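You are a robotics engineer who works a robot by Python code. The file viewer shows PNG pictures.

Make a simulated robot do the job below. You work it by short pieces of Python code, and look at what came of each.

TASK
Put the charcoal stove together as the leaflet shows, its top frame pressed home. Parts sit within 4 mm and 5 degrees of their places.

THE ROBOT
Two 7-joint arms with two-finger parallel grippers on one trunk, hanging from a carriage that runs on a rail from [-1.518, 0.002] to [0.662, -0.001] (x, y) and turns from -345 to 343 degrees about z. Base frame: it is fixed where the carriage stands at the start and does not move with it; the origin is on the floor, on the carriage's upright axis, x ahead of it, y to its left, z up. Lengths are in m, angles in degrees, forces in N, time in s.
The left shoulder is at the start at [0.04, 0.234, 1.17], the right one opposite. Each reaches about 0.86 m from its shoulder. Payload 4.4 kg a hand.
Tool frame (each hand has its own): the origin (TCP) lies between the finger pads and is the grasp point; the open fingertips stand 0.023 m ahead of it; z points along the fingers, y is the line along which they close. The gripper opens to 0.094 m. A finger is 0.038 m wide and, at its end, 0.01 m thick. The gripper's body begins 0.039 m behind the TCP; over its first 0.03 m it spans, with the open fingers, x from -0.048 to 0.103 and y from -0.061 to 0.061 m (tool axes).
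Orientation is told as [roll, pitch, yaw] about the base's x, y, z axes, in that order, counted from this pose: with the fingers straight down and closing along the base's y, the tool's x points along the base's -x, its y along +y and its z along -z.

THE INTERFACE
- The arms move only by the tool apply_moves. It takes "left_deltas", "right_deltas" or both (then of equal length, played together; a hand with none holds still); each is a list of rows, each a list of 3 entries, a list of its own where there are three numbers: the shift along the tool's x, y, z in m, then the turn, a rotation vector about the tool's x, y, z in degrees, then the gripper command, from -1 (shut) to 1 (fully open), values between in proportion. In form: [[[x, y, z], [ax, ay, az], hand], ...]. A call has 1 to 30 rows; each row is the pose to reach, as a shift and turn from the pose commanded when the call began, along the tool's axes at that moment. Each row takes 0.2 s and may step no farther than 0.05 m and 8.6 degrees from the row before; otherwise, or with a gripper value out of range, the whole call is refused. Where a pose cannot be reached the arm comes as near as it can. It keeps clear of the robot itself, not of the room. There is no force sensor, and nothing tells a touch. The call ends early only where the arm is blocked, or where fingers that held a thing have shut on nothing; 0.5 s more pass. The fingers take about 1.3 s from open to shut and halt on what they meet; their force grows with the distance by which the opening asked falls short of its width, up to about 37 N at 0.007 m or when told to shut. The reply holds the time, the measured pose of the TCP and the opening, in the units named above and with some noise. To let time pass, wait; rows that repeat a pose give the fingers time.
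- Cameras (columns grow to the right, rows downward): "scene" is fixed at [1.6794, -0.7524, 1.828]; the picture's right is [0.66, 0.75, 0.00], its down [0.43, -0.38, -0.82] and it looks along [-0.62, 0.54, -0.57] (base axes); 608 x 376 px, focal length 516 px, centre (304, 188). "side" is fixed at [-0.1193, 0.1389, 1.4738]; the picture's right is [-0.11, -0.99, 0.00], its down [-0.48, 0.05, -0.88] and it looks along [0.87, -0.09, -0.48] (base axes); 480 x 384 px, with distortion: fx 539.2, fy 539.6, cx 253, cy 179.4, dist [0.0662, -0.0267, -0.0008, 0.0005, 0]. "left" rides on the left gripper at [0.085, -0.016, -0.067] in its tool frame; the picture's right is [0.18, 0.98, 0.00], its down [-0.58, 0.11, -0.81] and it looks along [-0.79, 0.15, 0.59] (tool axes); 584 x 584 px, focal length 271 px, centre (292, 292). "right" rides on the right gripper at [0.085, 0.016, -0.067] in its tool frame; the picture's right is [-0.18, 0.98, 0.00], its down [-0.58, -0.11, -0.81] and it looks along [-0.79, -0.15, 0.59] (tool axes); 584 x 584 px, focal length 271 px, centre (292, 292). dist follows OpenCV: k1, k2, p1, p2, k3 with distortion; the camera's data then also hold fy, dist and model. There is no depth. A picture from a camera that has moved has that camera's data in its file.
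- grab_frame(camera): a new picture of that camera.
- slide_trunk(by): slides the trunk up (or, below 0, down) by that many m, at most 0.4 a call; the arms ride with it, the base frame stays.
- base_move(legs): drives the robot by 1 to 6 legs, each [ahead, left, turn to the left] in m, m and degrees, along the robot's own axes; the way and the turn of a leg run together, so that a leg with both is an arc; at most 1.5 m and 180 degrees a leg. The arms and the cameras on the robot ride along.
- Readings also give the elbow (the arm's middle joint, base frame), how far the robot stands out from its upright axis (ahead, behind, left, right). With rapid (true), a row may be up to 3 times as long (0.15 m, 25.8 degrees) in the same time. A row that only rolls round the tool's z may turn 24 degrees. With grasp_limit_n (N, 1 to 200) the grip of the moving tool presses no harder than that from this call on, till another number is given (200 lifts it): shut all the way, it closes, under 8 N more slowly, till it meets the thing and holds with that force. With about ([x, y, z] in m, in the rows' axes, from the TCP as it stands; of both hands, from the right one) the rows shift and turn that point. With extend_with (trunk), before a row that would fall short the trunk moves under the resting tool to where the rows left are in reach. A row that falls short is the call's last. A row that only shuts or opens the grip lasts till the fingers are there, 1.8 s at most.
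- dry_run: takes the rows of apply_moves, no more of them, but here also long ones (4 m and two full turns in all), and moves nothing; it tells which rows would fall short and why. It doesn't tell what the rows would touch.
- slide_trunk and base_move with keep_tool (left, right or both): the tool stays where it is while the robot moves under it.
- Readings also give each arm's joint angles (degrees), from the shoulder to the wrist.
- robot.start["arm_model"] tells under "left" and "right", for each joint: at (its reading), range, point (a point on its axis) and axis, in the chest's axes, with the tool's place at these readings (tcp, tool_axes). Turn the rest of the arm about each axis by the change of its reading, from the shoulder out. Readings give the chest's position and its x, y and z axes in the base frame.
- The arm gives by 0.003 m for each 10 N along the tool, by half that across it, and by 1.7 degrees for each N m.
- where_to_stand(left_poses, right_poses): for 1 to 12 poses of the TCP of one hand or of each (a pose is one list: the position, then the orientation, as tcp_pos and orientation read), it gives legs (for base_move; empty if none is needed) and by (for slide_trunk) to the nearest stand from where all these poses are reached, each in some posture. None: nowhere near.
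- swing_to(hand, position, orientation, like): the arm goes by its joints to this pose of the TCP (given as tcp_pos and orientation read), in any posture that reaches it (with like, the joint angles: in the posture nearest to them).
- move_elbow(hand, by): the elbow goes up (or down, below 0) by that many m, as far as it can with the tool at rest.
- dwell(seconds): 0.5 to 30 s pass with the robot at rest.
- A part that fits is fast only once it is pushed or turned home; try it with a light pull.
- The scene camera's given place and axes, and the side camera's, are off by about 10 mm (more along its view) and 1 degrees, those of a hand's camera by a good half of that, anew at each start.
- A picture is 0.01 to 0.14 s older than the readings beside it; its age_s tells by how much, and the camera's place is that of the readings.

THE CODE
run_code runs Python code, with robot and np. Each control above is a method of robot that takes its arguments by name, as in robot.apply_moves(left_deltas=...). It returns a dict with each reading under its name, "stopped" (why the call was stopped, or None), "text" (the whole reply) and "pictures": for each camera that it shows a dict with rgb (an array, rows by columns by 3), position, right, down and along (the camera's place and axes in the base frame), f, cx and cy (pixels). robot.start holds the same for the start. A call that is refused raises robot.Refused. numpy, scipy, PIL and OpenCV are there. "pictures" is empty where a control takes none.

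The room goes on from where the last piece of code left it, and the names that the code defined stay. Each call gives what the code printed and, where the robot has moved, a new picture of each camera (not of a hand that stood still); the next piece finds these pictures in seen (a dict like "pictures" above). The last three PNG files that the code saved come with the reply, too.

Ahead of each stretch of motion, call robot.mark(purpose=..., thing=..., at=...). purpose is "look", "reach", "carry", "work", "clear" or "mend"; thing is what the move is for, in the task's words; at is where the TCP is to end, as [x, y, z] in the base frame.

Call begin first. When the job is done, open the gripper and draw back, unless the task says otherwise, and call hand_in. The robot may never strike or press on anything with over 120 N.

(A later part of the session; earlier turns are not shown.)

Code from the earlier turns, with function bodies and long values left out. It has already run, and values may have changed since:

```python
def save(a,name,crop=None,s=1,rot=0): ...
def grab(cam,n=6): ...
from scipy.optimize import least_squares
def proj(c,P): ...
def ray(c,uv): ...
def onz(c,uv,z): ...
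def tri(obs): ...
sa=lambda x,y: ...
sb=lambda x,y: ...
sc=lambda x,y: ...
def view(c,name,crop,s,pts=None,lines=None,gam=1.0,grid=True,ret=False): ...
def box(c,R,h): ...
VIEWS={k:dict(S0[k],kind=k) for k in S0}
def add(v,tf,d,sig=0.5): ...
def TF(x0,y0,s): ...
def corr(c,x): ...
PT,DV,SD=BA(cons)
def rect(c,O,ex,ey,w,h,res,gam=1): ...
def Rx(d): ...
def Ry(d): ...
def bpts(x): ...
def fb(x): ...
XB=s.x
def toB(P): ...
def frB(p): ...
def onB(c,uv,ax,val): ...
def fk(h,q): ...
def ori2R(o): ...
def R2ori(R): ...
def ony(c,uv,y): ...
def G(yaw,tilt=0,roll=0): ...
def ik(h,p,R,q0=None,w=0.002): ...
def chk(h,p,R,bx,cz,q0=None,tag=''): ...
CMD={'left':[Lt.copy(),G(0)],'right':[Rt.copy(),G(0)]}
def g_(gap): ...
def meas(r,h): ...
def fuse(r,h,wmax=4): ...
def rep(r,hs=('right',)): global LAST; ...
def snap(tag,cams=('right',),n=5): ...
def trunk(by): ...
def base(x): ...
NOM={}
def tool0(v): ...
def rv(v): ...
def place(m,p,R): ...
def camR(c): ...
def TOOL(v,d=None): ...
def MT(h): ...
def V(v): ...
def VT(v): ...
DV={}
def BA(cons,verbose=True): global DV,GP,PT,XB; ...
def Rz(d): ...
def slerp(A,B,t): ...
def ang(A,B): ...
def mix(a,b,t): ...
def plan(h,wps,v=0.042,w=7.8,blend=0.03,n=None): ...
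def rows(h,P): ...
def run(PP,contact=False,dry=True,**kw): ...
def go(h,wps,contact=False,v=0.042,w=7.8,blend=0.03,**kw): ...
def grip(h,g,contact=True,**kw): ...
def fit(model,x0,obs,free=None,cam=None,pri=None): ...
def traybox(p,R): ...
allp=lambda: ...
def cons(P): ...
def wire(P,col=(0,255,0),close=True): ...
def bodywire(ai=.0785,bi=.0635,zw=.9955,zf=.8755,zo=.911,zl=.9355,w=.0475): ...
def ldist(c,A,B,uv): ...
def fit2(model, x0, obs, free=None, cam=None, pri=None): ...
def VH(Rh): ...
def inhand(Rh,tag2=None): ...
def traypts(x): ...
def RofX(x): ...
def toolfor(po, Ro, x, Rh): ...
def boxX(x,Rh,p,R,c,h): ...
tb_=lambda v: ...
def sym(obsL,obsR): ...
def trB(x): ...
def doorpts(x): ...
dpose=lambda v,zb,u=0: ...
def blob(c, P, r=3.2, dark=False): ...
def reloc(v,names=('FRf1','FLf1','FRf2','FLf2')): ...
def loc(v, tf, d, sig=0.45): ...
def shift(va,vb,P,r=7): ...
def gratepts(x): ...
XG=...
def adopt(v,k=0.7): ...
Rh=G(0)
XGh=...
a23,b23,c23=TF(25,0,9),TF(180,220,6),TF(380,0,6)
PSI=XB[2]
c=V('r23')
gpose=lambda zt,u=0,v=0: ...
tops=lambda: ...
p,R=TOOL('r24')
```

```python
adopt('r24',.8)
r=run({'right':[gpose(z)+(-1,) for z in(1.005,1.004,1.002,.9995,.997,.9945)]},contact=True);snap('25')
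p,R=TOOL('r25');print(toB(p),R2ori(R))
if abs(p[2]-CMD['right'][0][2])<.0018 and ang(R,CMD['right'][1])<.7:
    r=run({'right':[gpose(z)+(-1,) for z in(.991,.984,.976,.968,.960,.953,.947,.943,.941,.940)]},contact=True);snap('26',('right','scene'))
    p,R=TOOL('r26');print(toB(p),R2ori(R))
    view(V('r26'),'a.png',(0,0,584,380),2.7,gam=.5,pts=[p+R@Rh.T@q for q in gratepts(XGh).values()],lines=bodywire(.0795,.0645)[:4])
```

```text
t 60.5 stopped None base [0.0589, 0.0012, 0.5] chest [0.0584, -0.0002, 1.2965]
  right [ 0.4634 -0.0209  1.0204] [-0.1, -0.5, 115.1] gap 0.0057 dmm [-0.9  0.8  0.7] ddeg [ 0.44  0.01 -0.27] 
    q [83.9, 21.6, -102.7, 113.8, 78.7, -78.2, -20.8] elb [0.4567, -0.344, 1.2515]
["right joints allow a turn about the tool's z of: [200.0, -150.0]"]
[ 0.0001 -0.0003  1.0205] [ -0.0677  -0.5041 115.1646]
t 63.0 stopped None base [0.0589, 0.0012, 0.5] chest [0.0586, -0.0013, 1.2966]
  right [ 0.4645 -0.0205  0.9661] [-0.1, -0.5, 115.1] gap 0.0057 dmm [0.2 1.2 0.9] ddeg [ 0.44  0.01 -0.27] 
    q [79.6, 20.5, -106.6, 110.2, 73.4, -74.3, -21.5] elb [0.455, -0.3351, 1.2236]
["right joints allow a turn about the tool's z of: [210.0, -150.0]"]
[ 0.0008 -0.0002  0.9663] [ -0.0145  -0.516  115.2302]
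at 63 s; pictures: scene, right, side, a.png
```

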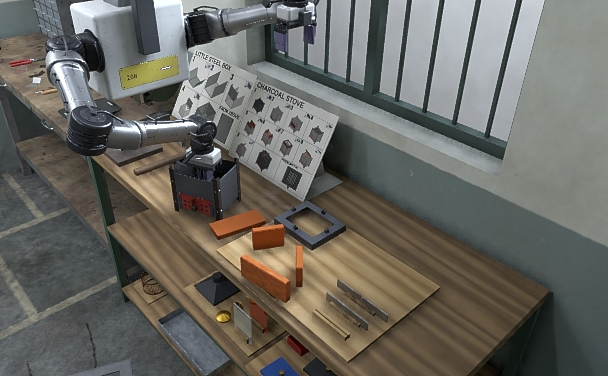

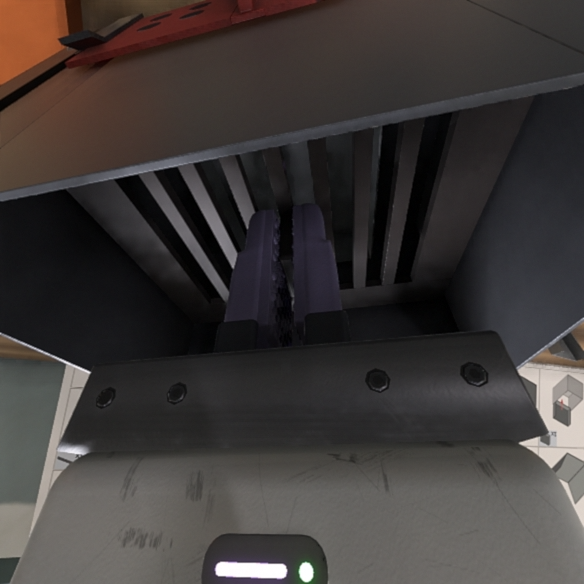

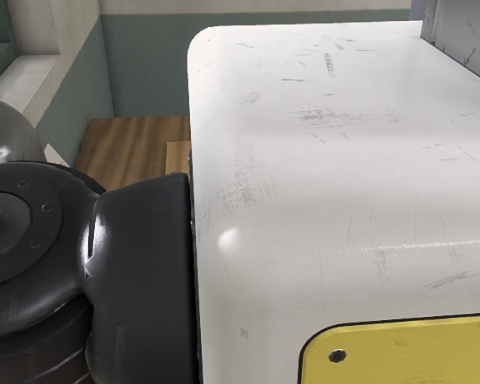

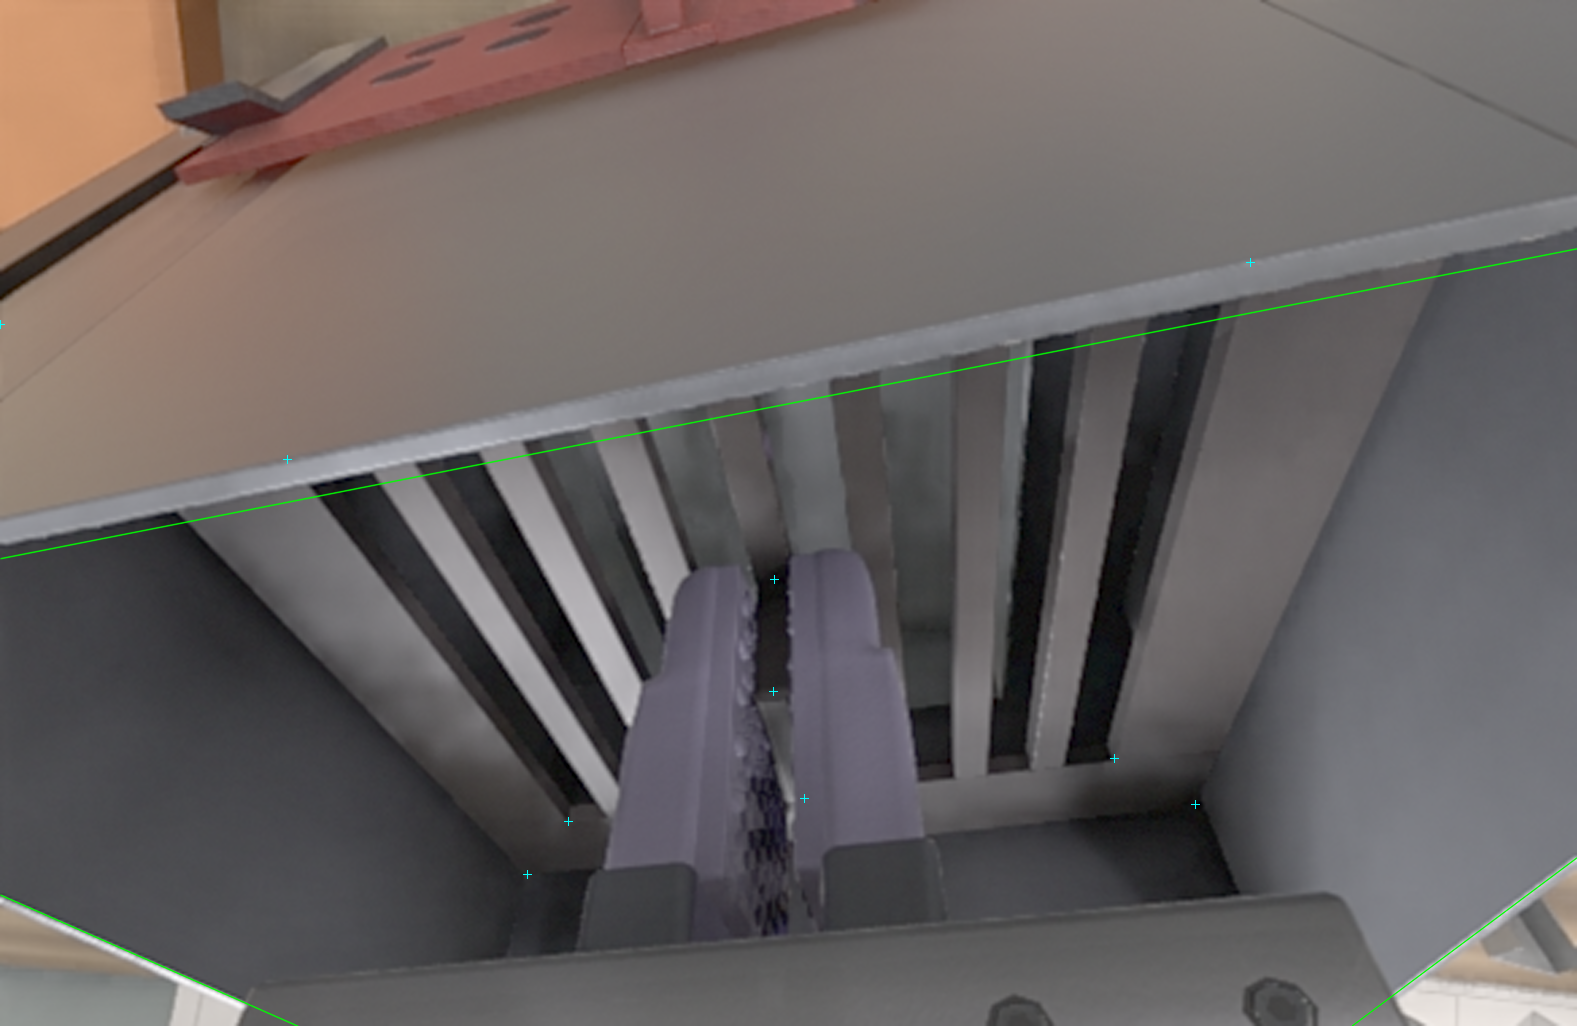

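```python
robot.mark(purpose='clear',thing='grate',at=frB([0,0,1.06]).tolist())
grip('right',g_(.03));snap('27')
from scipy.ndimage import map_coordinates
def orange(c):
    a=c['rgb'].astype(float);return (a[...,0]-1.35*a[...,1])
def siledges(c,p,R,h):
    o=R.T@(c['position']-p);E=[]
    for ax in range(3):
        i,j=[k for k in range(3) if k!=ax]
        for si in(-1,1):
            for sj in(-1,1):
                if (si*o[i]>h[i])!=(sj*o[j]>h[j]): E.append((ax,i,j,si,sj))
    return E
def fitbrick(x0,views,free=(0,1,3),cam=None,rr=.0015,win=(5,3,2),pri=None,show=None,quiet=False):
    # x: centre, yaw,pitch,roll, half sizes
    x=np.array(x0,float);cam=cam or V;C={v:cam(v) for v in views};F={v:orange(VIEWS[v]) for v in views};free=list(free)
    def pts(x,c,e,ts):
        ax,i,j,si,sj=e;h=x[6:9]-rr;R=RofX(x);L=np.zeros((len(ts),3));L[:,ax]=ts*h[ax];L[:,i]=si*h[i];L[:,j]=sj*h[j];P=x[:3]+L@R.T
        n=np.cross(R[:,ax],P[0]-c['position']);n/=np.linalg.norm(n);n*=np.sign(n@(P[0]-x[:3]));return P+rr*n,n
    for w in win:
        O=[]
        for v,c in C.items():
            H,W=F[v].shape;rgb=VIEWS[v]['rgb'];rat=(rgb[...,0]+1)/(rgb[...,1]+1)
            for e in siledges(c,x[:3],RofX(x),x[6:9]-rr):
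                ts=np.linspace(-.9,.9,max(4,int(x[6+e[0]]/.003)));P,n=pts(x,c,e,ts)
                if ((P-c['position'])@c['along']).min()<.02: continue
                uv=proj(c,P);d=uv[-1]-uv[0];d/=np.linalg.norm(d);m=np.array([-d[1],d[0]]);m*=np.sign(m@(proj(c,P[0]+n*1e-3)-uv[0]))
                s=np.arange(-w-2,w+2.01,.25);T=[];U=[]
                for t_,q in zip(ts,uv):
                    Q_=q+s[:,None]*m
                    if Q_.min()<1 or Q_[:,0].max()>W-1 or Q_[:,1].max()>H-1: continue
                    co=[Q_[:,1]-.5,Q_[:,0]-.5];f=map_coordinates(F[v],co,order=1);ra=map_coordinates(rat,co,order=1)
                    g=f[:-4]-f[4:];k=int(np.argmax(g[6:-6]))+8
                    if ra[k-7]<1.55 or ra[k+7]>1.45: continue
                    ob=[map_coordinates(rgb[...,i],[[co[0][k+8]],[co[1][k+8]]],order=1)[0] for i in range(3)]
                    if VIEWS[v]['kind'] in NOM and ob[2]>1.22*ob[1] and ob[0]>ob[1]*.98: continue
                    seg=f[k-7:k+8];fr=np.clip((seg-seg[-1])/(seg[0]-seg[-1]+1e-6),-.3,1.3);T.append(t_);U.append(q+m*(s[k-7]+(fr.sum()-.5)*.25))
                if T: O.append((v,e,np.array(T),np.array(U),m))
        def f(y):
            z=x.copy();z[free]=y;r=[(proj(C[v],pts(z,C[v],e,T)[0])-U)@m for v,e,T,U,m in O]
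            return np.concatenate(r+([np.array(pri(z))] if pri else []))
        s=least_squares(f,x[free],x_scale=np.array([1e-3]*3+[.5]*3+[1e-3]*3)[free],loss='soft_l1',f_scale=.5);x[free]=s.x
    sd=np.sqrt(np.diag(np.linalg.pinv(s.jac.T@s.jac)))*1.0
    if not quiet: print('brick',x,'+-',sd,'n',{v:sum(len(o[2]) for o in O if o[0]==v) for v in views},'rms %.2f'%np.sqrt(np.mean(s.fun**2)))
    return x
ZB=.8582
BR={}
BR['L1']=fitbrick([.888,-.128,ZB+.035,8.6,0,0,.078,.008,.035],['scene','side','l7','left','r6','r12'],free=(0,1,2,3,6,7,8))
BR['S1']=fitbrick([.762,-.014,ZB+.035,61.6,0,0,.046,.008,.035],['scene','side','l7','left','r7','r8','r11'],free=(0,1,2,3,6,7,8))
BR['S2']=fitbrick([.911,-.030,ZB+.035,137.8,0,0,.046,.008,.035],['scene','side','l7','r12','r14','r22'],free=(0,1,2,3,6,7,8))
BR['L2']=fitbrick([.615,-.016,.859,78,0,90,.078,.008,.035],['scene','left','right','r7','r15','r19','r9'],free=(0,1,2,3,6,7,8))
p,R=TOOL('r27');view(V('r27'),'a.png',(0,0,584,380),2.7,gam=.5,pts=[p+R@Rh.T@q for q in gratepts(XGh).values()])
bl=sum([box(b[:3],RofX(b),b[6:9]) for b in BR.values()],[])
view(V('r11'),'b.png',(0,0,584,380),2.7,gam=.8,lines=bl)
```

```text
t 63.9 stopped None base [0.0589, 0.0012, 0.5] chest [0.0588, -0.0013, 1.2967]
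  right [ 0.4646 -0.0205  0.9657] [0.1, -0.3, 115.1] gap 0.0299 dmm [0.3 1.2 0.5] ddeg [ 0.18  0.11 -0.27] 
    q [79.6, 20.3, -106.7, 110.1, 73.4, -74.4, -21.4] elb [0.456, -0.3338, 1.22]
["right joints allow a turn about the tool's z of: [210.0, -150.0]"]
brick [ 0.887  -0.1293  0.8952  8.3306  0.      0.      0.0791  0.0093  0.0342] +- [0.0003 0.0002 0.0003 0.299  0.0003 0.0003 0.0003] n {'scene': 76, 'side': 65, 'l7': 59, 'left': 45, 'r6': 47, 'r12': 15} rms 0.56
brick [ 0.7623 -0.0153  0.8949 61.7738  0.      0.      0.045   0.0089  0.0341] +- [0.0001 0.0002 0.0002 0.1727 0.0002 0.0001 0.0002] n {'scene': 47, 'side': 53, 'l7': 59, 'left': 51, 'r7': 59, 'r8': 36, 'r11': 59} rms 0.53
brick [  0.9121  -0.032    0.8951 138.1485   0.       0.       0.0455   0.009    0.0342] +- [0.0003 0.0004 0.0003 0.2685 0.0004 0.0002 0.0003] n {'scene': 55, 'side': 44, 'l7': 60, 'r12': 37, 'r14': 19, 'r22': 14} rms 0.65
brick [ 0.6163 -0.0176  0.8599 77.7455  0.     90.      0.0792  0.0093  0.0347] +- [0.0001 0.0002 0.0002 0.0932 0.0002 0.0002 0.0001] n {'scene': 69, 'left': 67, 'right': 53, 'r7': 47, 'r15': 79, 'r19': 16, 'r9': 71} rms 0.64
at 64 s; pictures: scene, right, side, a.png, b.png
```

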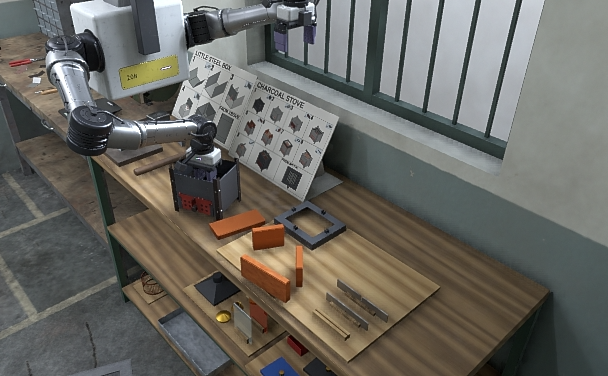

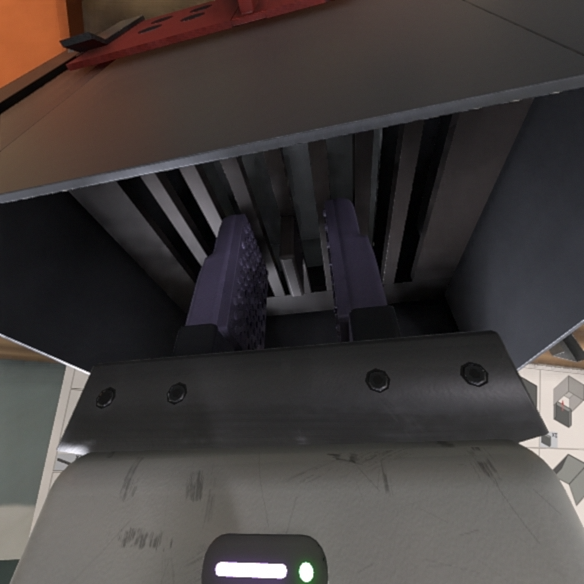

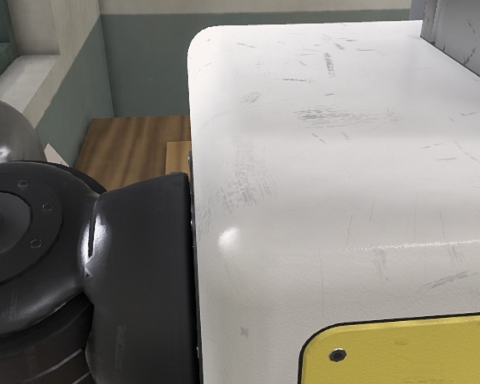

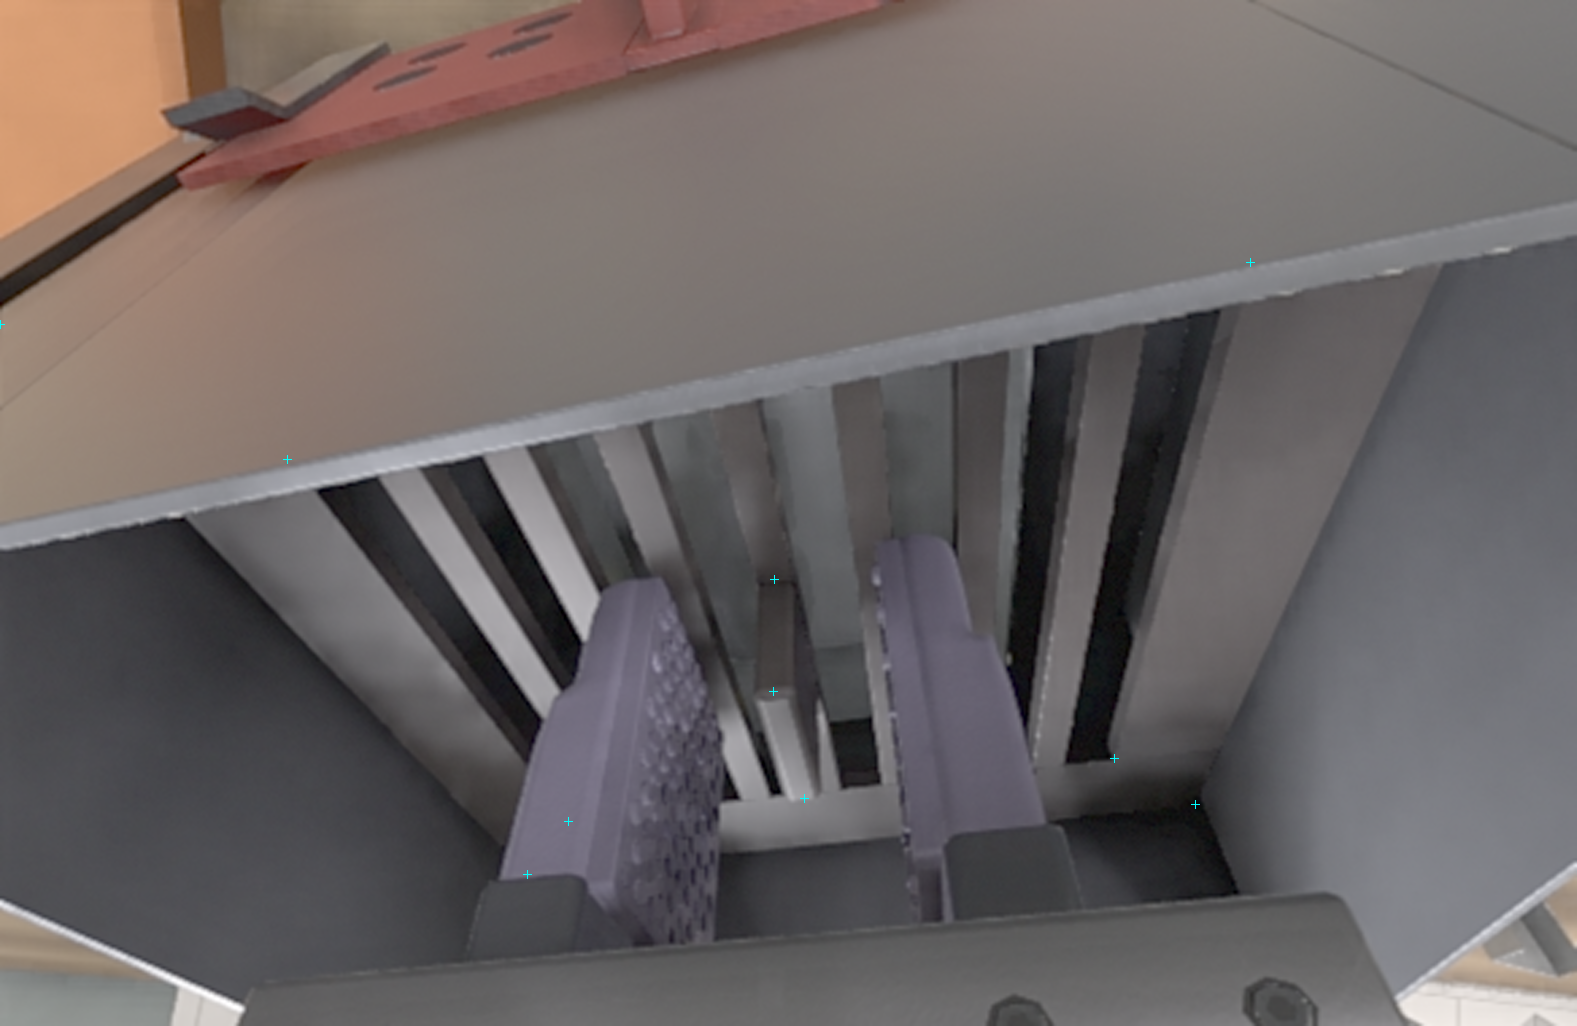

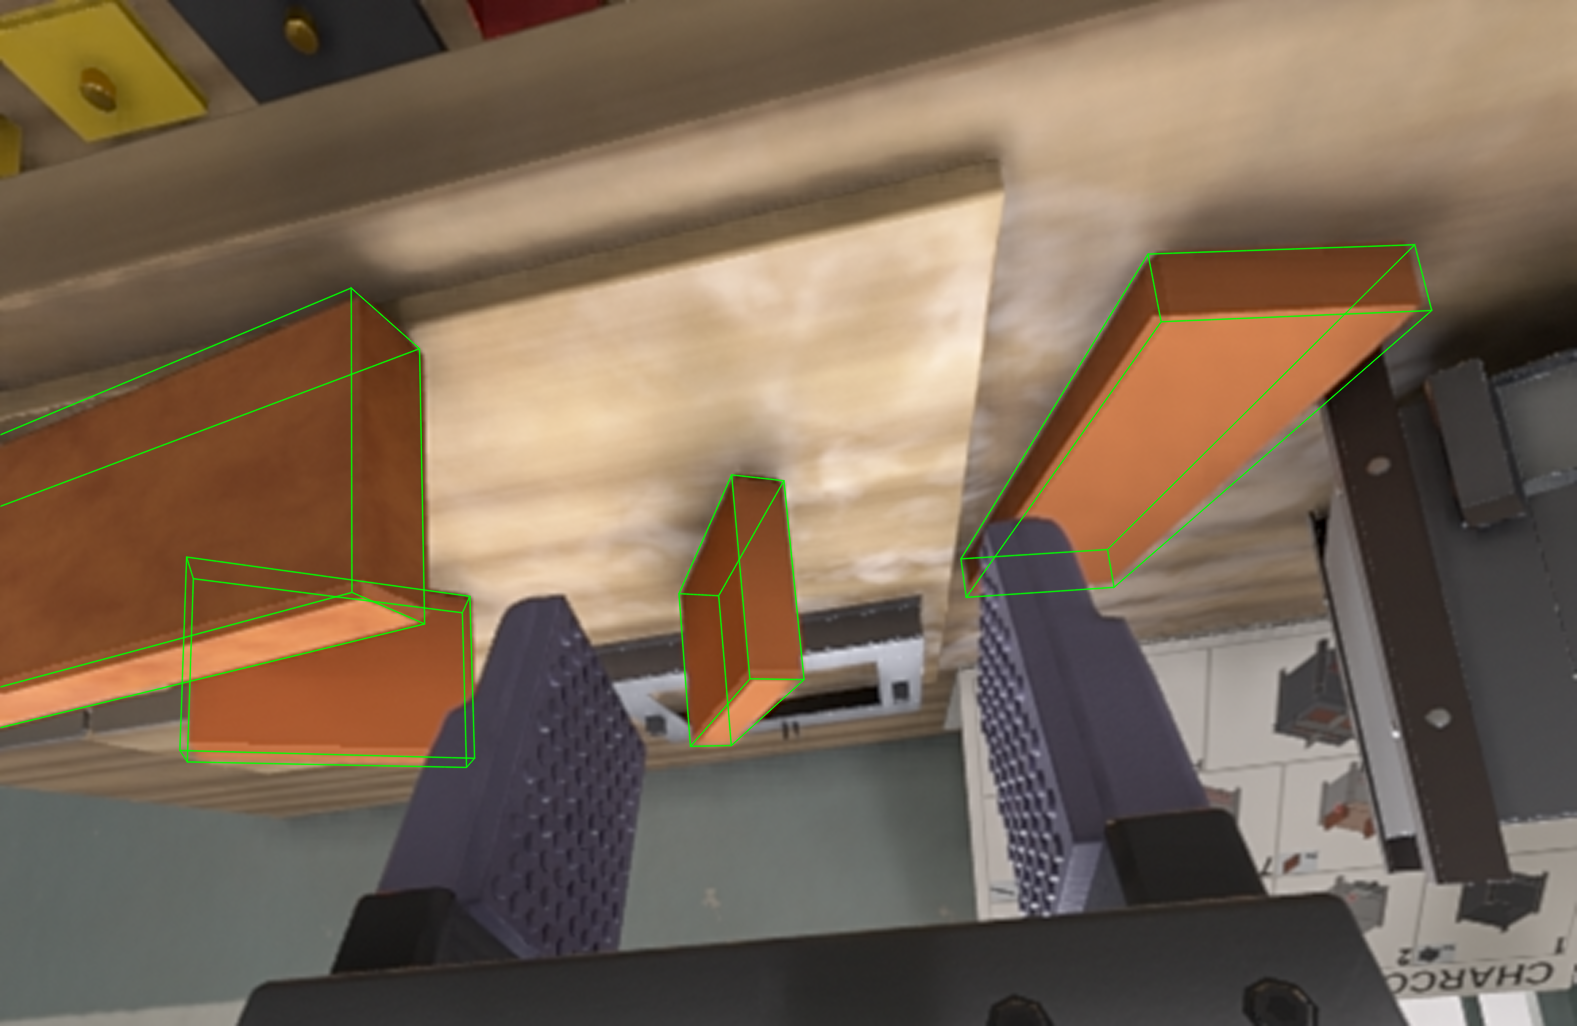

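```python
view(V('r15'),'a.png',(0,0,200,230),6,gam=.8)
view(V('r11'),'b.png',(230,80,560,290),4.7,gam=.7)
b=BR['L2'];fw=Rz(b[3])[:,0]
pL=np.r_[(b[:3]+.046*fw)[:2],.8512+.0262];print(pL)
q=chk('left',pL+[0,0,.07],G(b[3]),.0587,1.297,tag='pre');q=chk('left',pL,G(b[3]),.0587,1.297,q,tag='grasp')
HC=np.array([.59,-.05,1.10]);RH=Rx(45)   # brick frame at the hand-over: X length, Y toward the left hand, Z toward the top edge
chk('left',HC+RH@[.046,.0172,0],G(0,0,-45),.0587,1.297,q,tag='HL');chk('right',HC+RH@[0,0,.0455],G(0,0,45),.0587,1.297,[89,22,-99,116,85,-82,60],tag='HR')
print(G(0,0,45)[:,2],RH[:,2],G(0,0,-45)[:,2],RH[:,1])
chk('right',frB([0,-.055,1.1]),G(PSI),.0587,1.297,[89,22,-99,116,85,-82,60],tag='ins')
```

```text
[0.6261 0.0274 0.8774]
pre 0.0587 1.297 [ 68.  14. -85.  74.  69. -83. 138.] err 0.00 elbow [0.44 0.29 1.16]
grasp 0.0587 1.297 [ 63.  11. -88.  66.  66. -77. 135.] err 0.00 elbow [0.43 0.28 1.13]
HL 0.0587 1.297 [ 65.  18. -62.  84.  89. -67.  54.] err 0.00 elbow [0.44 0.33 1.16]
HR 0.0587 1.297 [ 75.  41. -78. 101. 106. -57.  51.] err 0.00 elbow [ 0.39 -0.46  1.23]
[ 0.      0.7071 -0.7071] [ 0.     -0.7071  0.7071] [ 0.     -0.7071 -0.7071] [0.     0.7071 0.7071]
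ins 0.0587 1.297 [ 91.  30. -98. 117.  88. -83.  61.] err 0.00 elbow [ 0.44 -0.39  1.3 ]
at 64 s; pictures: a.png, b.png
```

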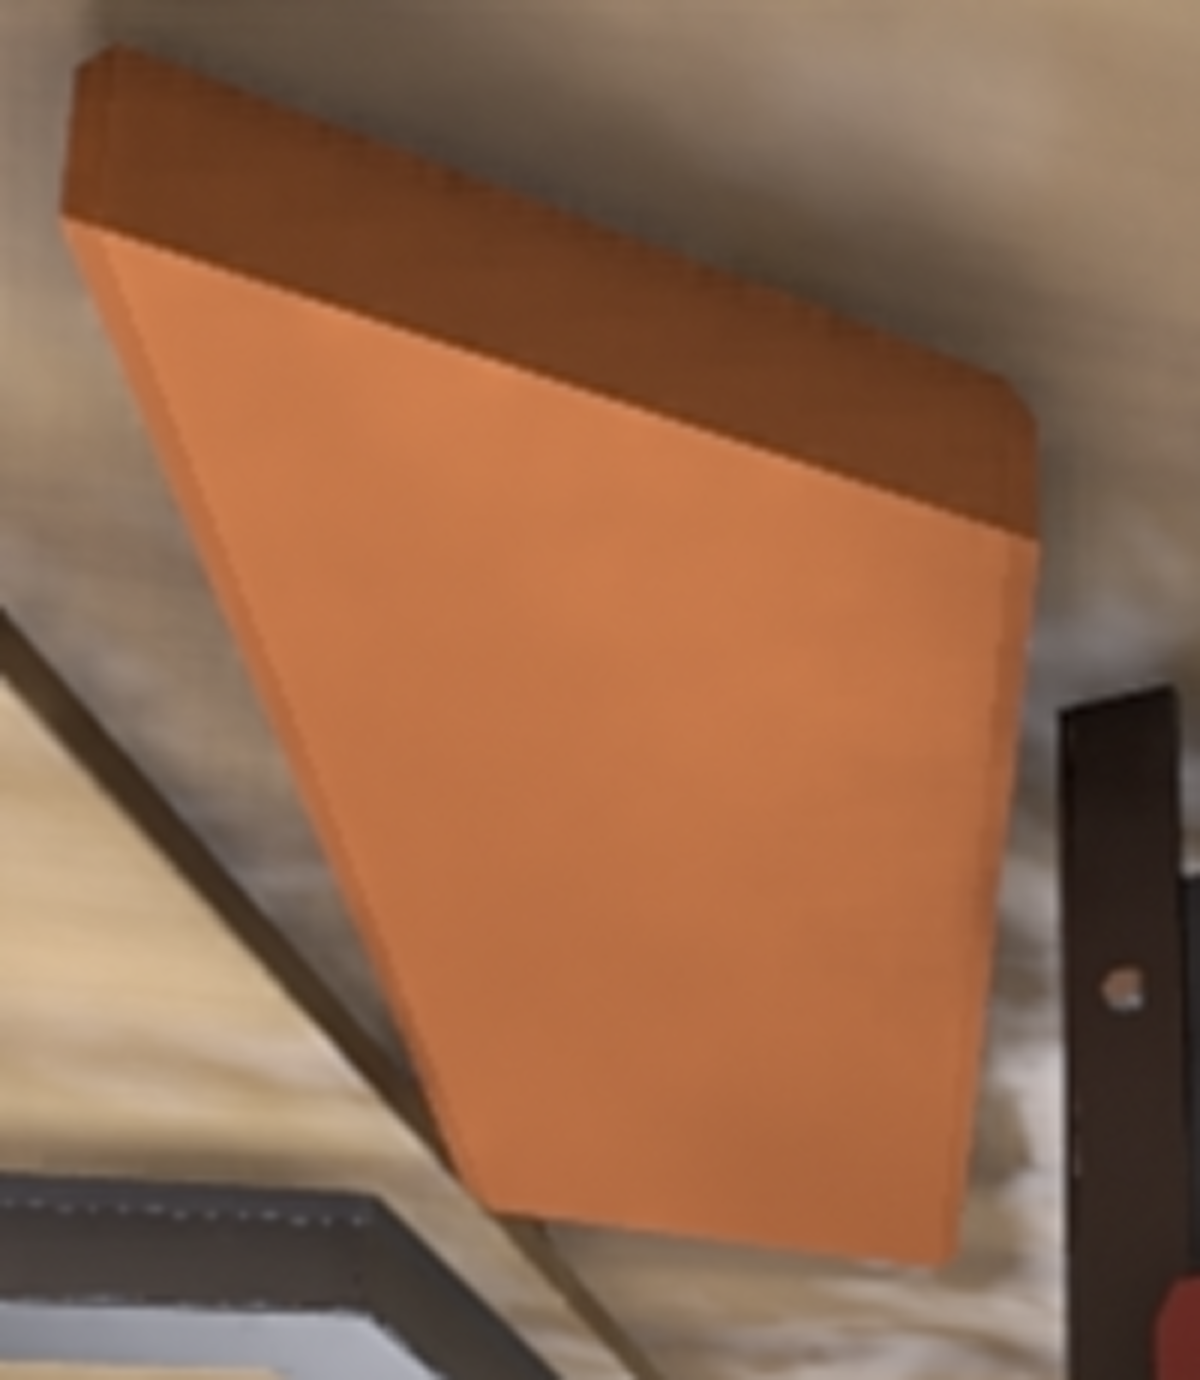

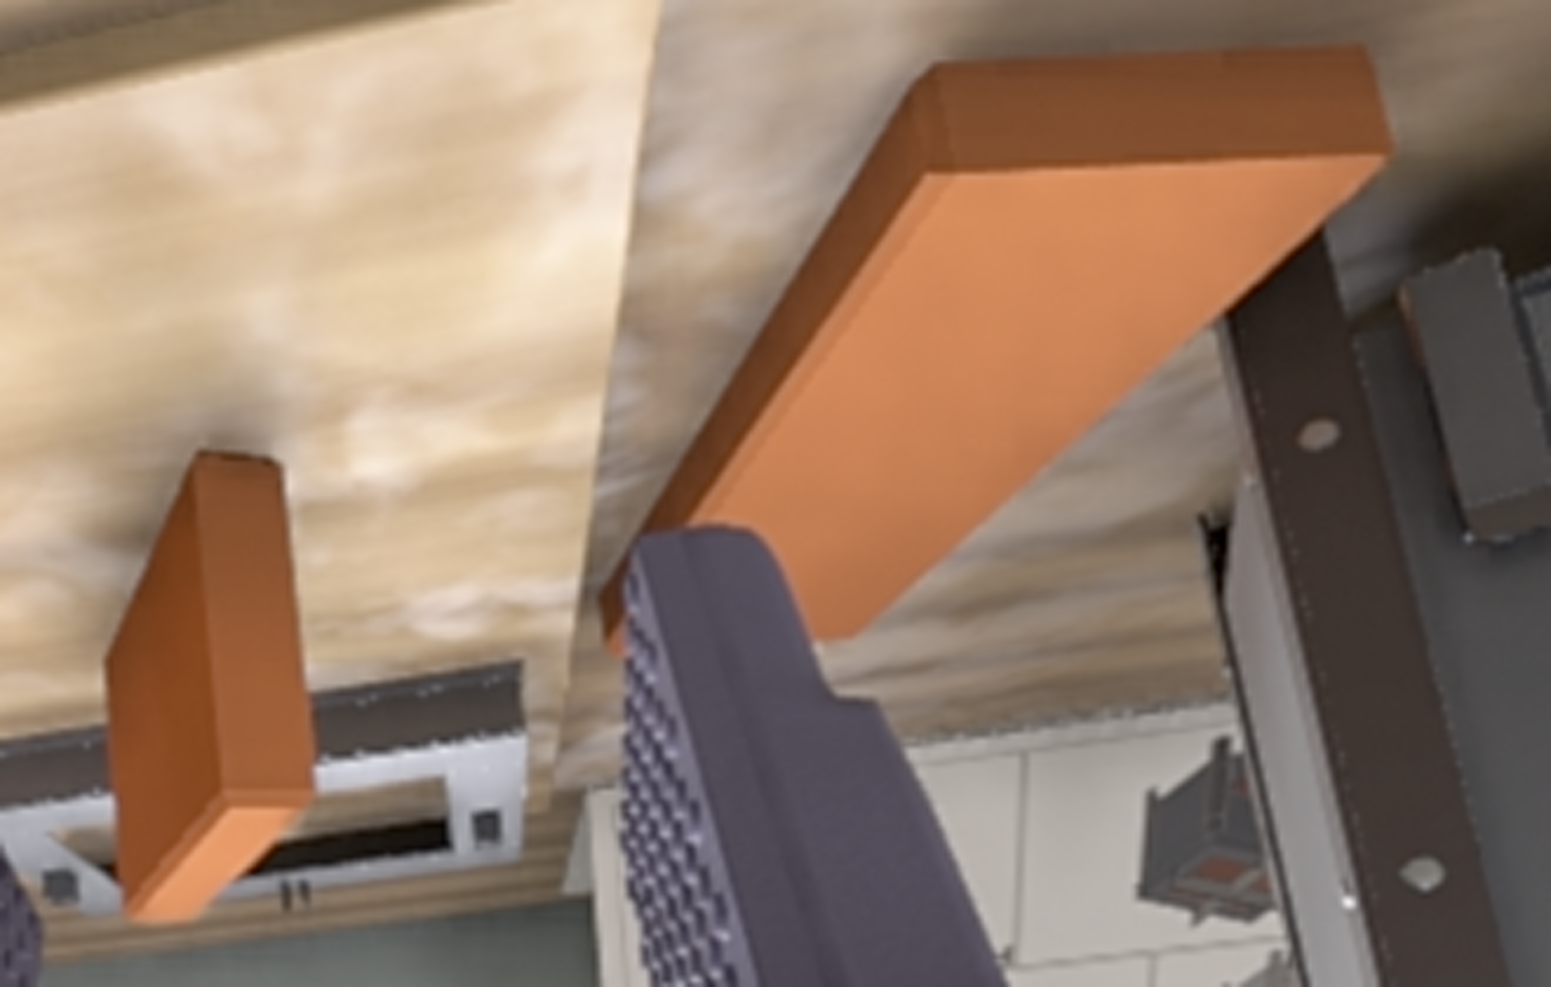

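```python
q=chk('left',pL,G(b[3]),.0587,1.387,[63,11,-95,66,66,-77,135],tag='grasp')
robot.mark(purpose='clear',thing='grate',at=frB([0,0,1.056]).tolist())
trunk(0.09);snap('28',('right',))
def both(wl,wr,contact=False,**kw):
    n=max(len(plan('left',wl,**kw)),len(plan('right',wr,**kw)))
    return run({'left':plan('left',wl,n=n,**kw),'right':plan('right',wr,n=n,**kw)},contact)
robot.mark(purpose='reach',thing='long brick lying flat',at=pL.tolist())
wait=HC+RH@[0,0,.0455+.13]
both([(pL-.02*fw+[.004,0,.075],G(b[3]),g_(.092))],[(frB([0,-.01,1.10]),G(105,0,0),g_(.04)),(wait,G(0,0,45),g_(.05))]);snap('29',('left','right','scene'))
```

```text
grasp 0.0587 1.387 [ 58.   4. -92.  48.  67. -66. 127.] err 0.00 elbow [0.42 0.23 1.18]
t 65.6 stopped None base [0.0589, 0.0012, 0.5] chest [0.0587, -0.0016, 1.3885]
  left [0.6071 0.2223 1.4726] [-0.1, 0.0, 0.4] gap 0.0941 dmm [-2.9  0.2 -1. ] ddeg [-0. -0. -0.] 
    q [107.1, 35.6, -75.7, 82.6, 101.8, -115.5, 51.4] elb [0.401, 0.4286, 1.4903]
  right [ 0.4634 -0.0204  1.0556] [0.1, -0.3, 115.1] gap 0.0299 dmm [-0.9  1.3  0.4] ddeg [ 0.18  0.11 -0.27] 
    q [79.4, 20.3, -106.7, 110.0, 73.3, -74.4, -21.4] elb [0.4542, -0.3345, 1.312]
t 69.6 stopped None base [0.0589, 0.0012, 0.5] chest [0.059, -0.0016, 1.3881]
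  left [0.6269 0.009  0.9523] [0.2, 0.1, 77.7] gap 0.0941 dmm [ 1.1  1.2 -0.1] ddeg [-0.06  0.22 -0.05] 
    q [69.7, 6.2, -103.9, 60.6, 79.4, -66.6, 136.4] elb [0.4487, 0.245, 1.2481]
  right [ 0.5881 -0.1743  1.2239] [45.0, -0.2, -0.3] gap 0.0507 dmm [-1.9 -0.2 -0.2] ddeg [-0.  -0.2 -0.3] 
    q [78.8, 52.7, -82.4, 101.4, 116.4, -57.9, 39.0] elb [0.3492, -0.5102, 1.3419]
["left joints allow a turn about the tool's z of: [310.0, -40.0]", "right joints allow a turn about the tool's z of: [160.0, -210.0]"]
at 70 s; pictures: scene, right, left, side
```

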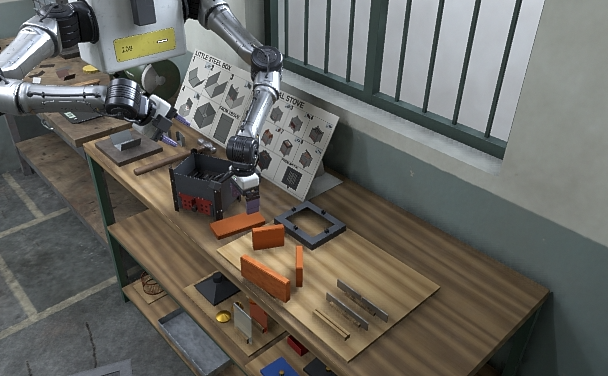

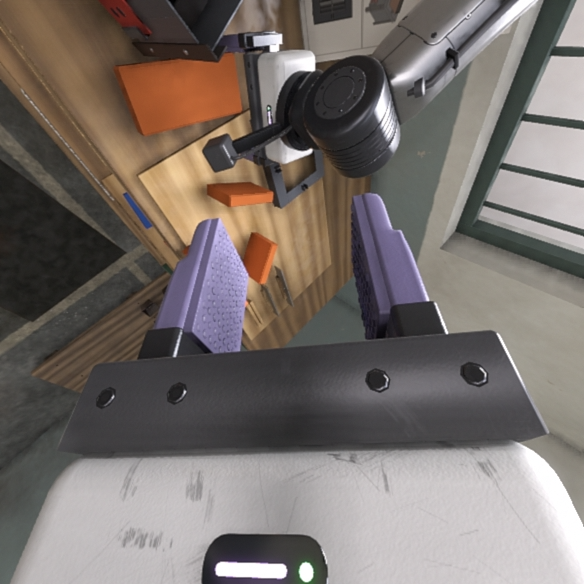

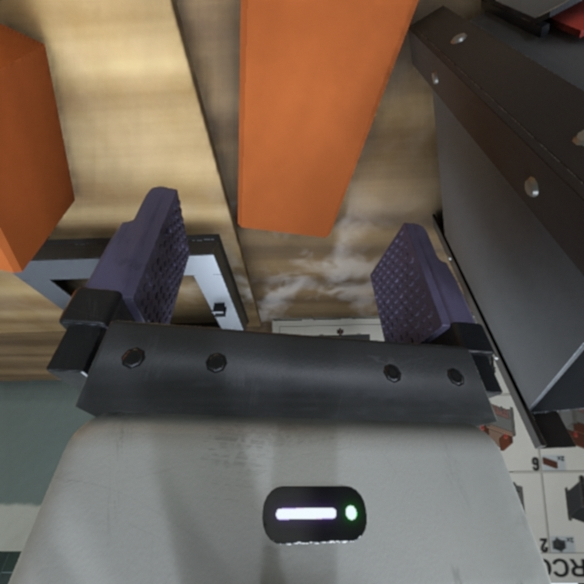

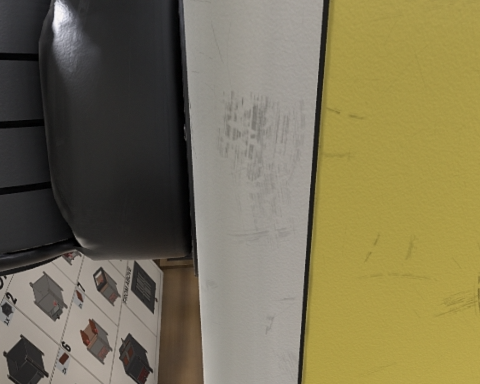

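```python
view(V('l29'),'a.png',(0,0,584,460),2.7,gam=.7,lines=bl,pts=allp())
view(V('r28'),'b.png',(0,0,584,380),2.7,gam=.55,lines=bodywire(.0795,.0645)[:4],pts=tops()+list(gratepts(np.r_[frB([0,0,.9408]),PSI+90,0,0,XG[6:]]).values()))
```

```text
at 70 s; pictures: a.png, b.png
```

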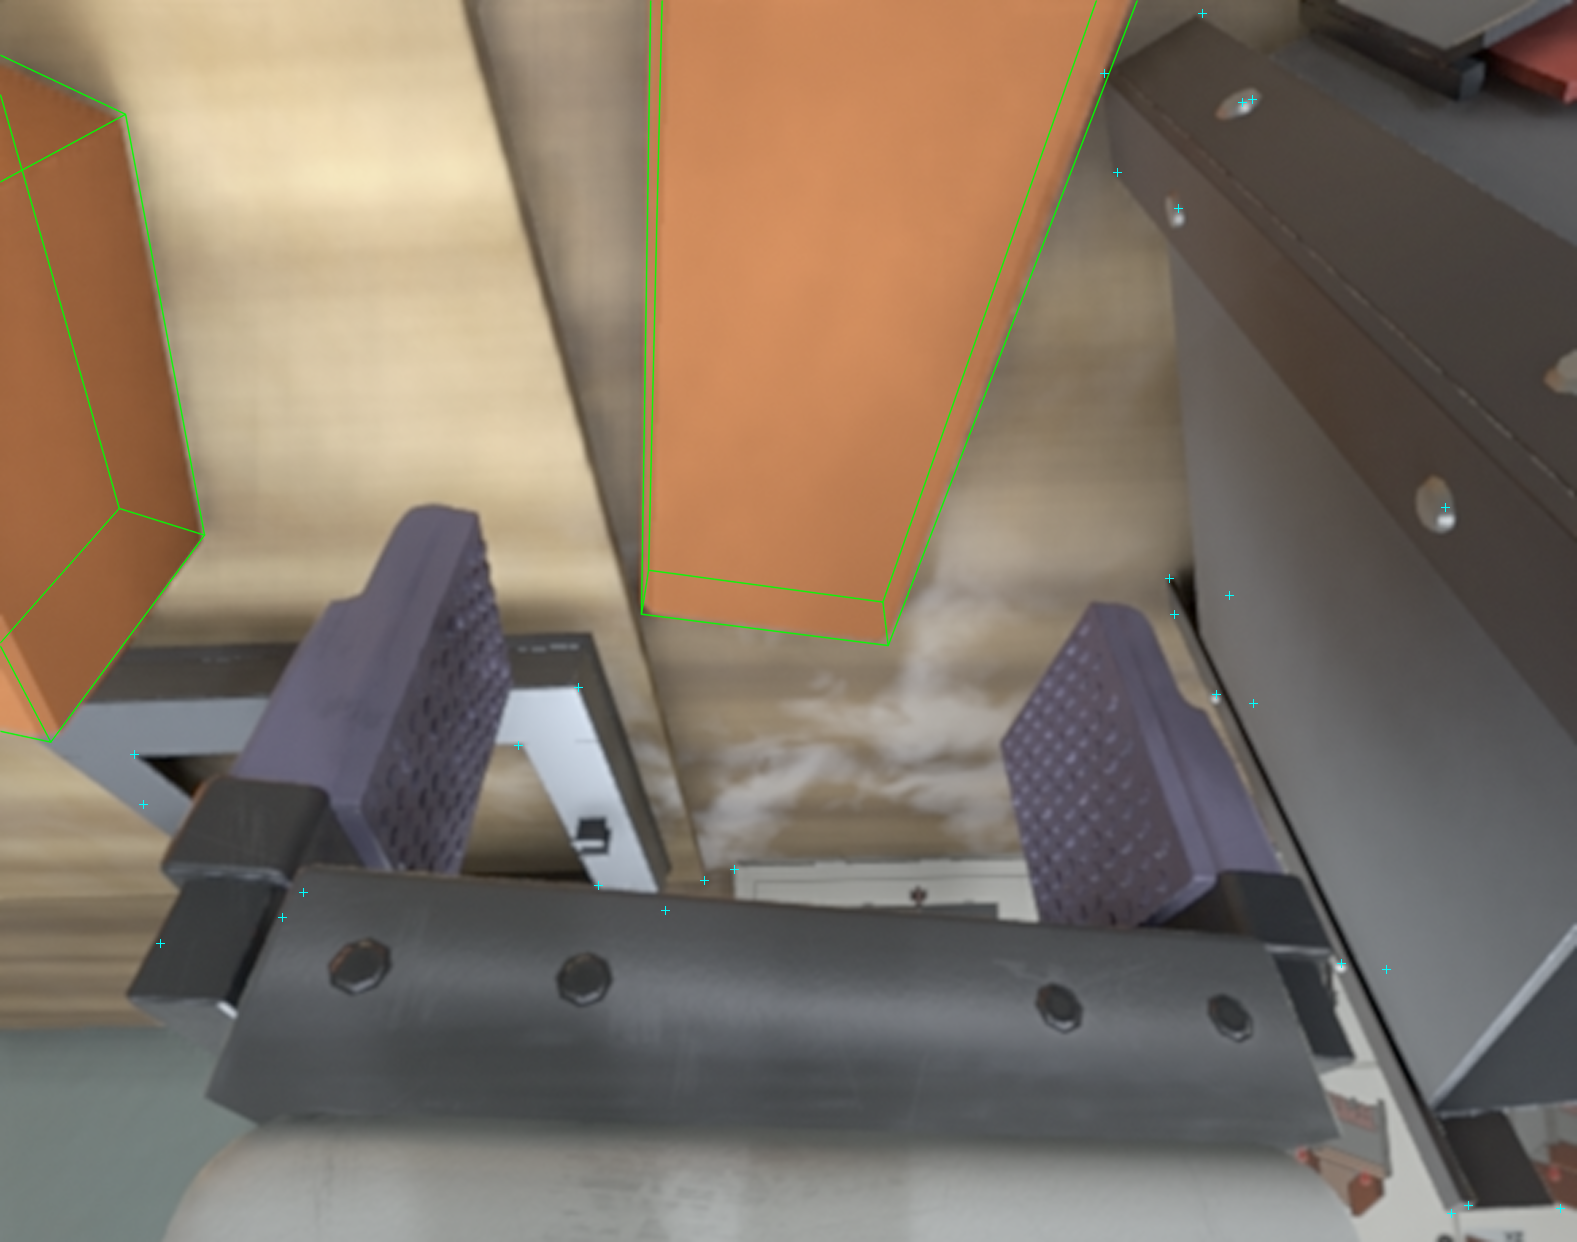

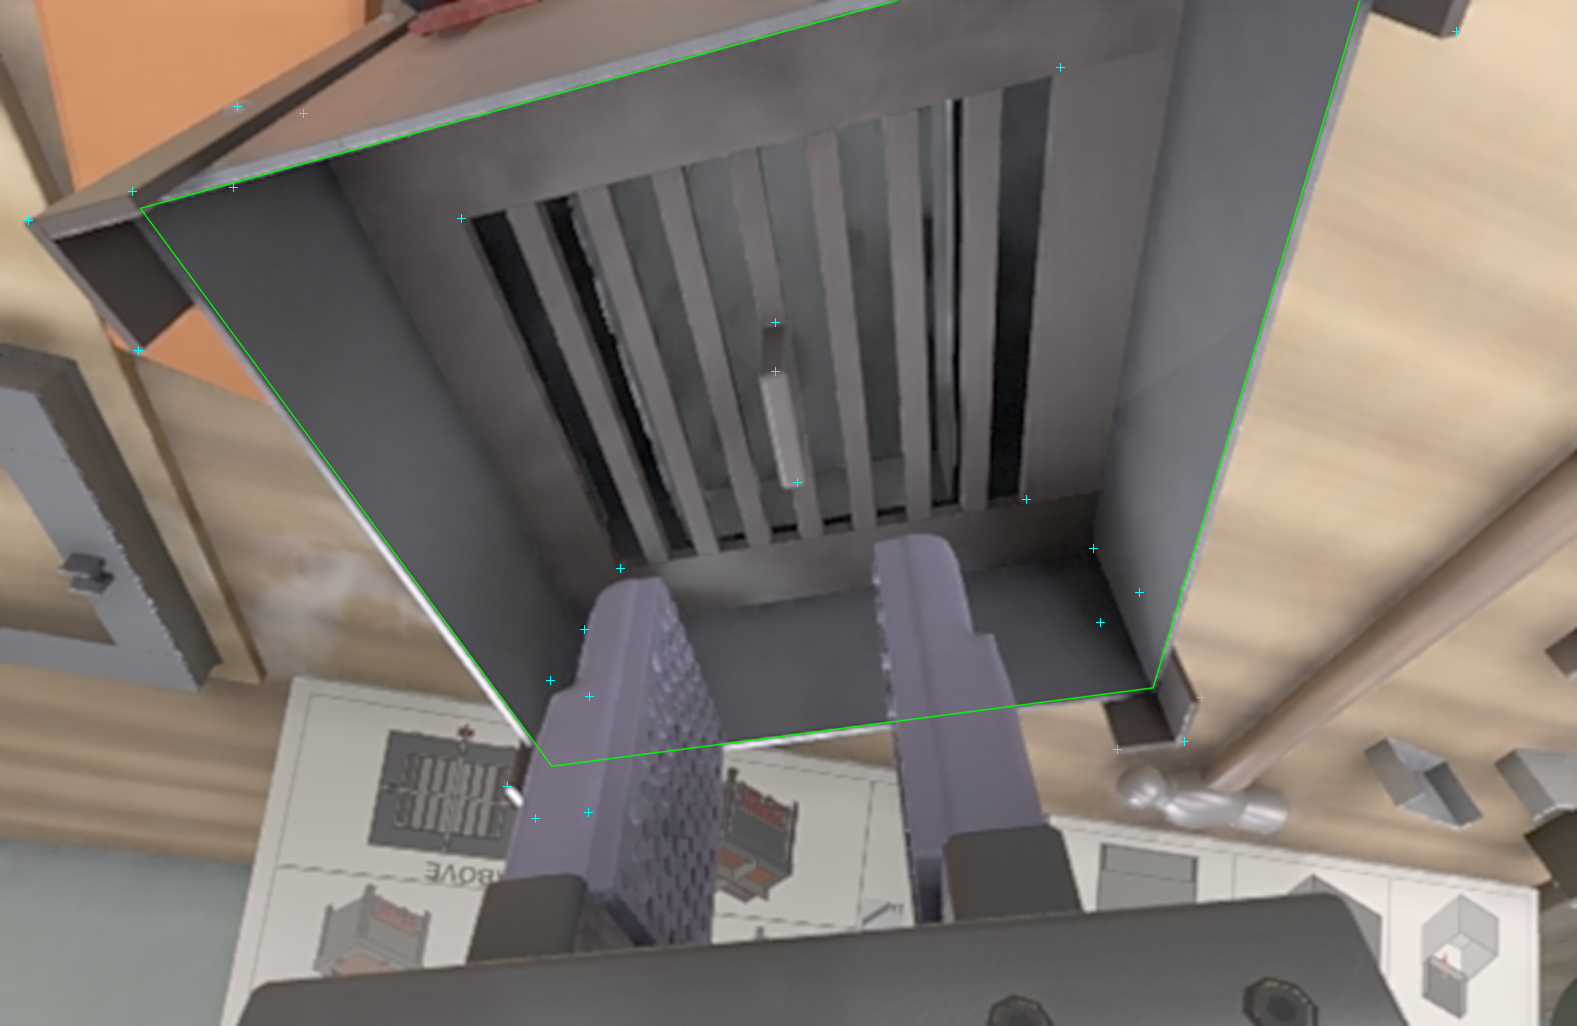

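```python
t=TF(0,0,2.7)
loc('r28',t,{'B:FRtop':(25,222),'B:FRtopv':(135,353),'B:FLtopv':(1455,34),'B:BLtop':(1182,745),'B:BLtopu':(1115,753),'B:BLtopv':(1199,701)},.6)
for n,a,c in(('f1',(776,692),(773,376)),('f0',(776,584),(774,326)),('ifL',(1113,759),(1025,500)),('fL',(1197,803),(1092,550))): print(n,toB(tri([(V('r27'),np.array(t(*a))),(V('r28'),np.array(t(*c)))])[0]))
print([onB(V('r28'),t(*q),2,.9408) for q in((467,219),(1052,75),(1025,500))])
loc('l29',t,{'B:FRf1':(1238,103),'B:FRs1':(1175,210),'B:FRs2':(1435,503),'B:BRs2':(1338,964),'fNR':(578,687),'fiNR':(518,744),'fiFR':(135,756),'B:FRbotu':(1198,17)},.6);adopt('l29')
robot.mark(purpose='reach',thing='long brick lying flat',at=pL.tolist())
go('left',[(pL+[0,0,.028],G(b[3]),g_(.088),.03),(pL,None,None,.014)],blend=.012)
r=grip('left',-1);snap('30',('left',))
if 0.064<r['left_finger_gap']<0.076:
    robot.mark(purpose='carry',thing='long brick',at=(HC+RH@[.046,.0172,0]).tolist())
    go('left',[(pL+[.001,0,.02],None,None,.012),(pL+[.02,0,.06],None,None,.03),(pL+[.025,-.01,.20],G(b[3]-3),None),(HC+RH@[.046,.0172,0],G(0,0,-45))],blend=.02);snap('31',('left','right','scene'))
```

```text
r28 dv [-0.4 -0.2 -0.5] [-0.03 -0.07  0.04] res [-0.2  0.2 -0.2 -0.4 -0.2  0.5  0.6 -0.5  0.5 -0.5  0.4 -0.2]
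f1 [ 0.0004 -0.0125  0.9649]
f0 [ 0.0002 -0.0135  0.9439]
ifL [-0.057   0.0419  0.9425]
fL [-0.0774  0.0622  0.9421]
[array([ 0.0569, -0.0432,  0.9408]), array([-0.0572, -0.0428,  0.9408]), array([-0.0582,  0.0429,  0.9408])]
l29 dv [-0.4 -0.2  0.6] [-0.15 -0.03 -0.01] res [-0.4  0.4 -0.4 -0.3  0.5  0.6  0.3 -0.7 -0.1  0.  -0.   0.3  0.  -0.8 -0.  -0.4]
t 71.0 stopped None base [0.0561, -0.0005, 0.4] chest [0.0588, -0.0012, 1.3884]
  left [0.6257 0.0274 0.8822] [-0.6, -0.2, 77.7] gap 0.0882 dmm [-0.4  0.   4.8] ddeg [ 0.07 -0.63 -0.05] 
    q [62.4, 3.9, -103.8, 49.7, 76.5, -60.7, 130.1] elb [0.4219, 0.2334, 1.2081]
["left joints allow a turn about the tool's z of: [300.0, -40.0]"]
t 72.4 stopped None base [0.0562, -0.0005, 0.4] chest [0.0594, -0.0, 1.3855]
  left [0.6296 0.0276 0.8808] [-1.0, -0.2, 77.6] gap 0.0697 dmm [3.6 0.2 2.4] ddeg [-0.03 -0.89 -0.14] 
    q [62.3, 3.6, -103.6, 48.8, 76.5, -60.6, 129.6] elb [0.4268, 0.2301, 1.2065]
["left joints allow a turn about the tool's z of: [300.0, -40.0]"]
t 76.7 stopped None base [0.0562, -0.0005, 0.4] chest [0.0598, 0.0001, 1.3877]
  left [ 0.636  -0.0369  1.1112] [-44.8, 0.0, 0.1] gap 0.0697 dmm [ 0.   0.9 -1. ] ddeg [0.2 0.  0.1] 
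    q [68.3, 19.8, -82.0, 78.1, 99.6, -50.3, 45.6] elb [0.4344, 0.3351, 1.2566]
["left joints allow a turn about the tool's z of: [210.0, -130.0]"]
at 77 s; pictures: scene, left, side
```

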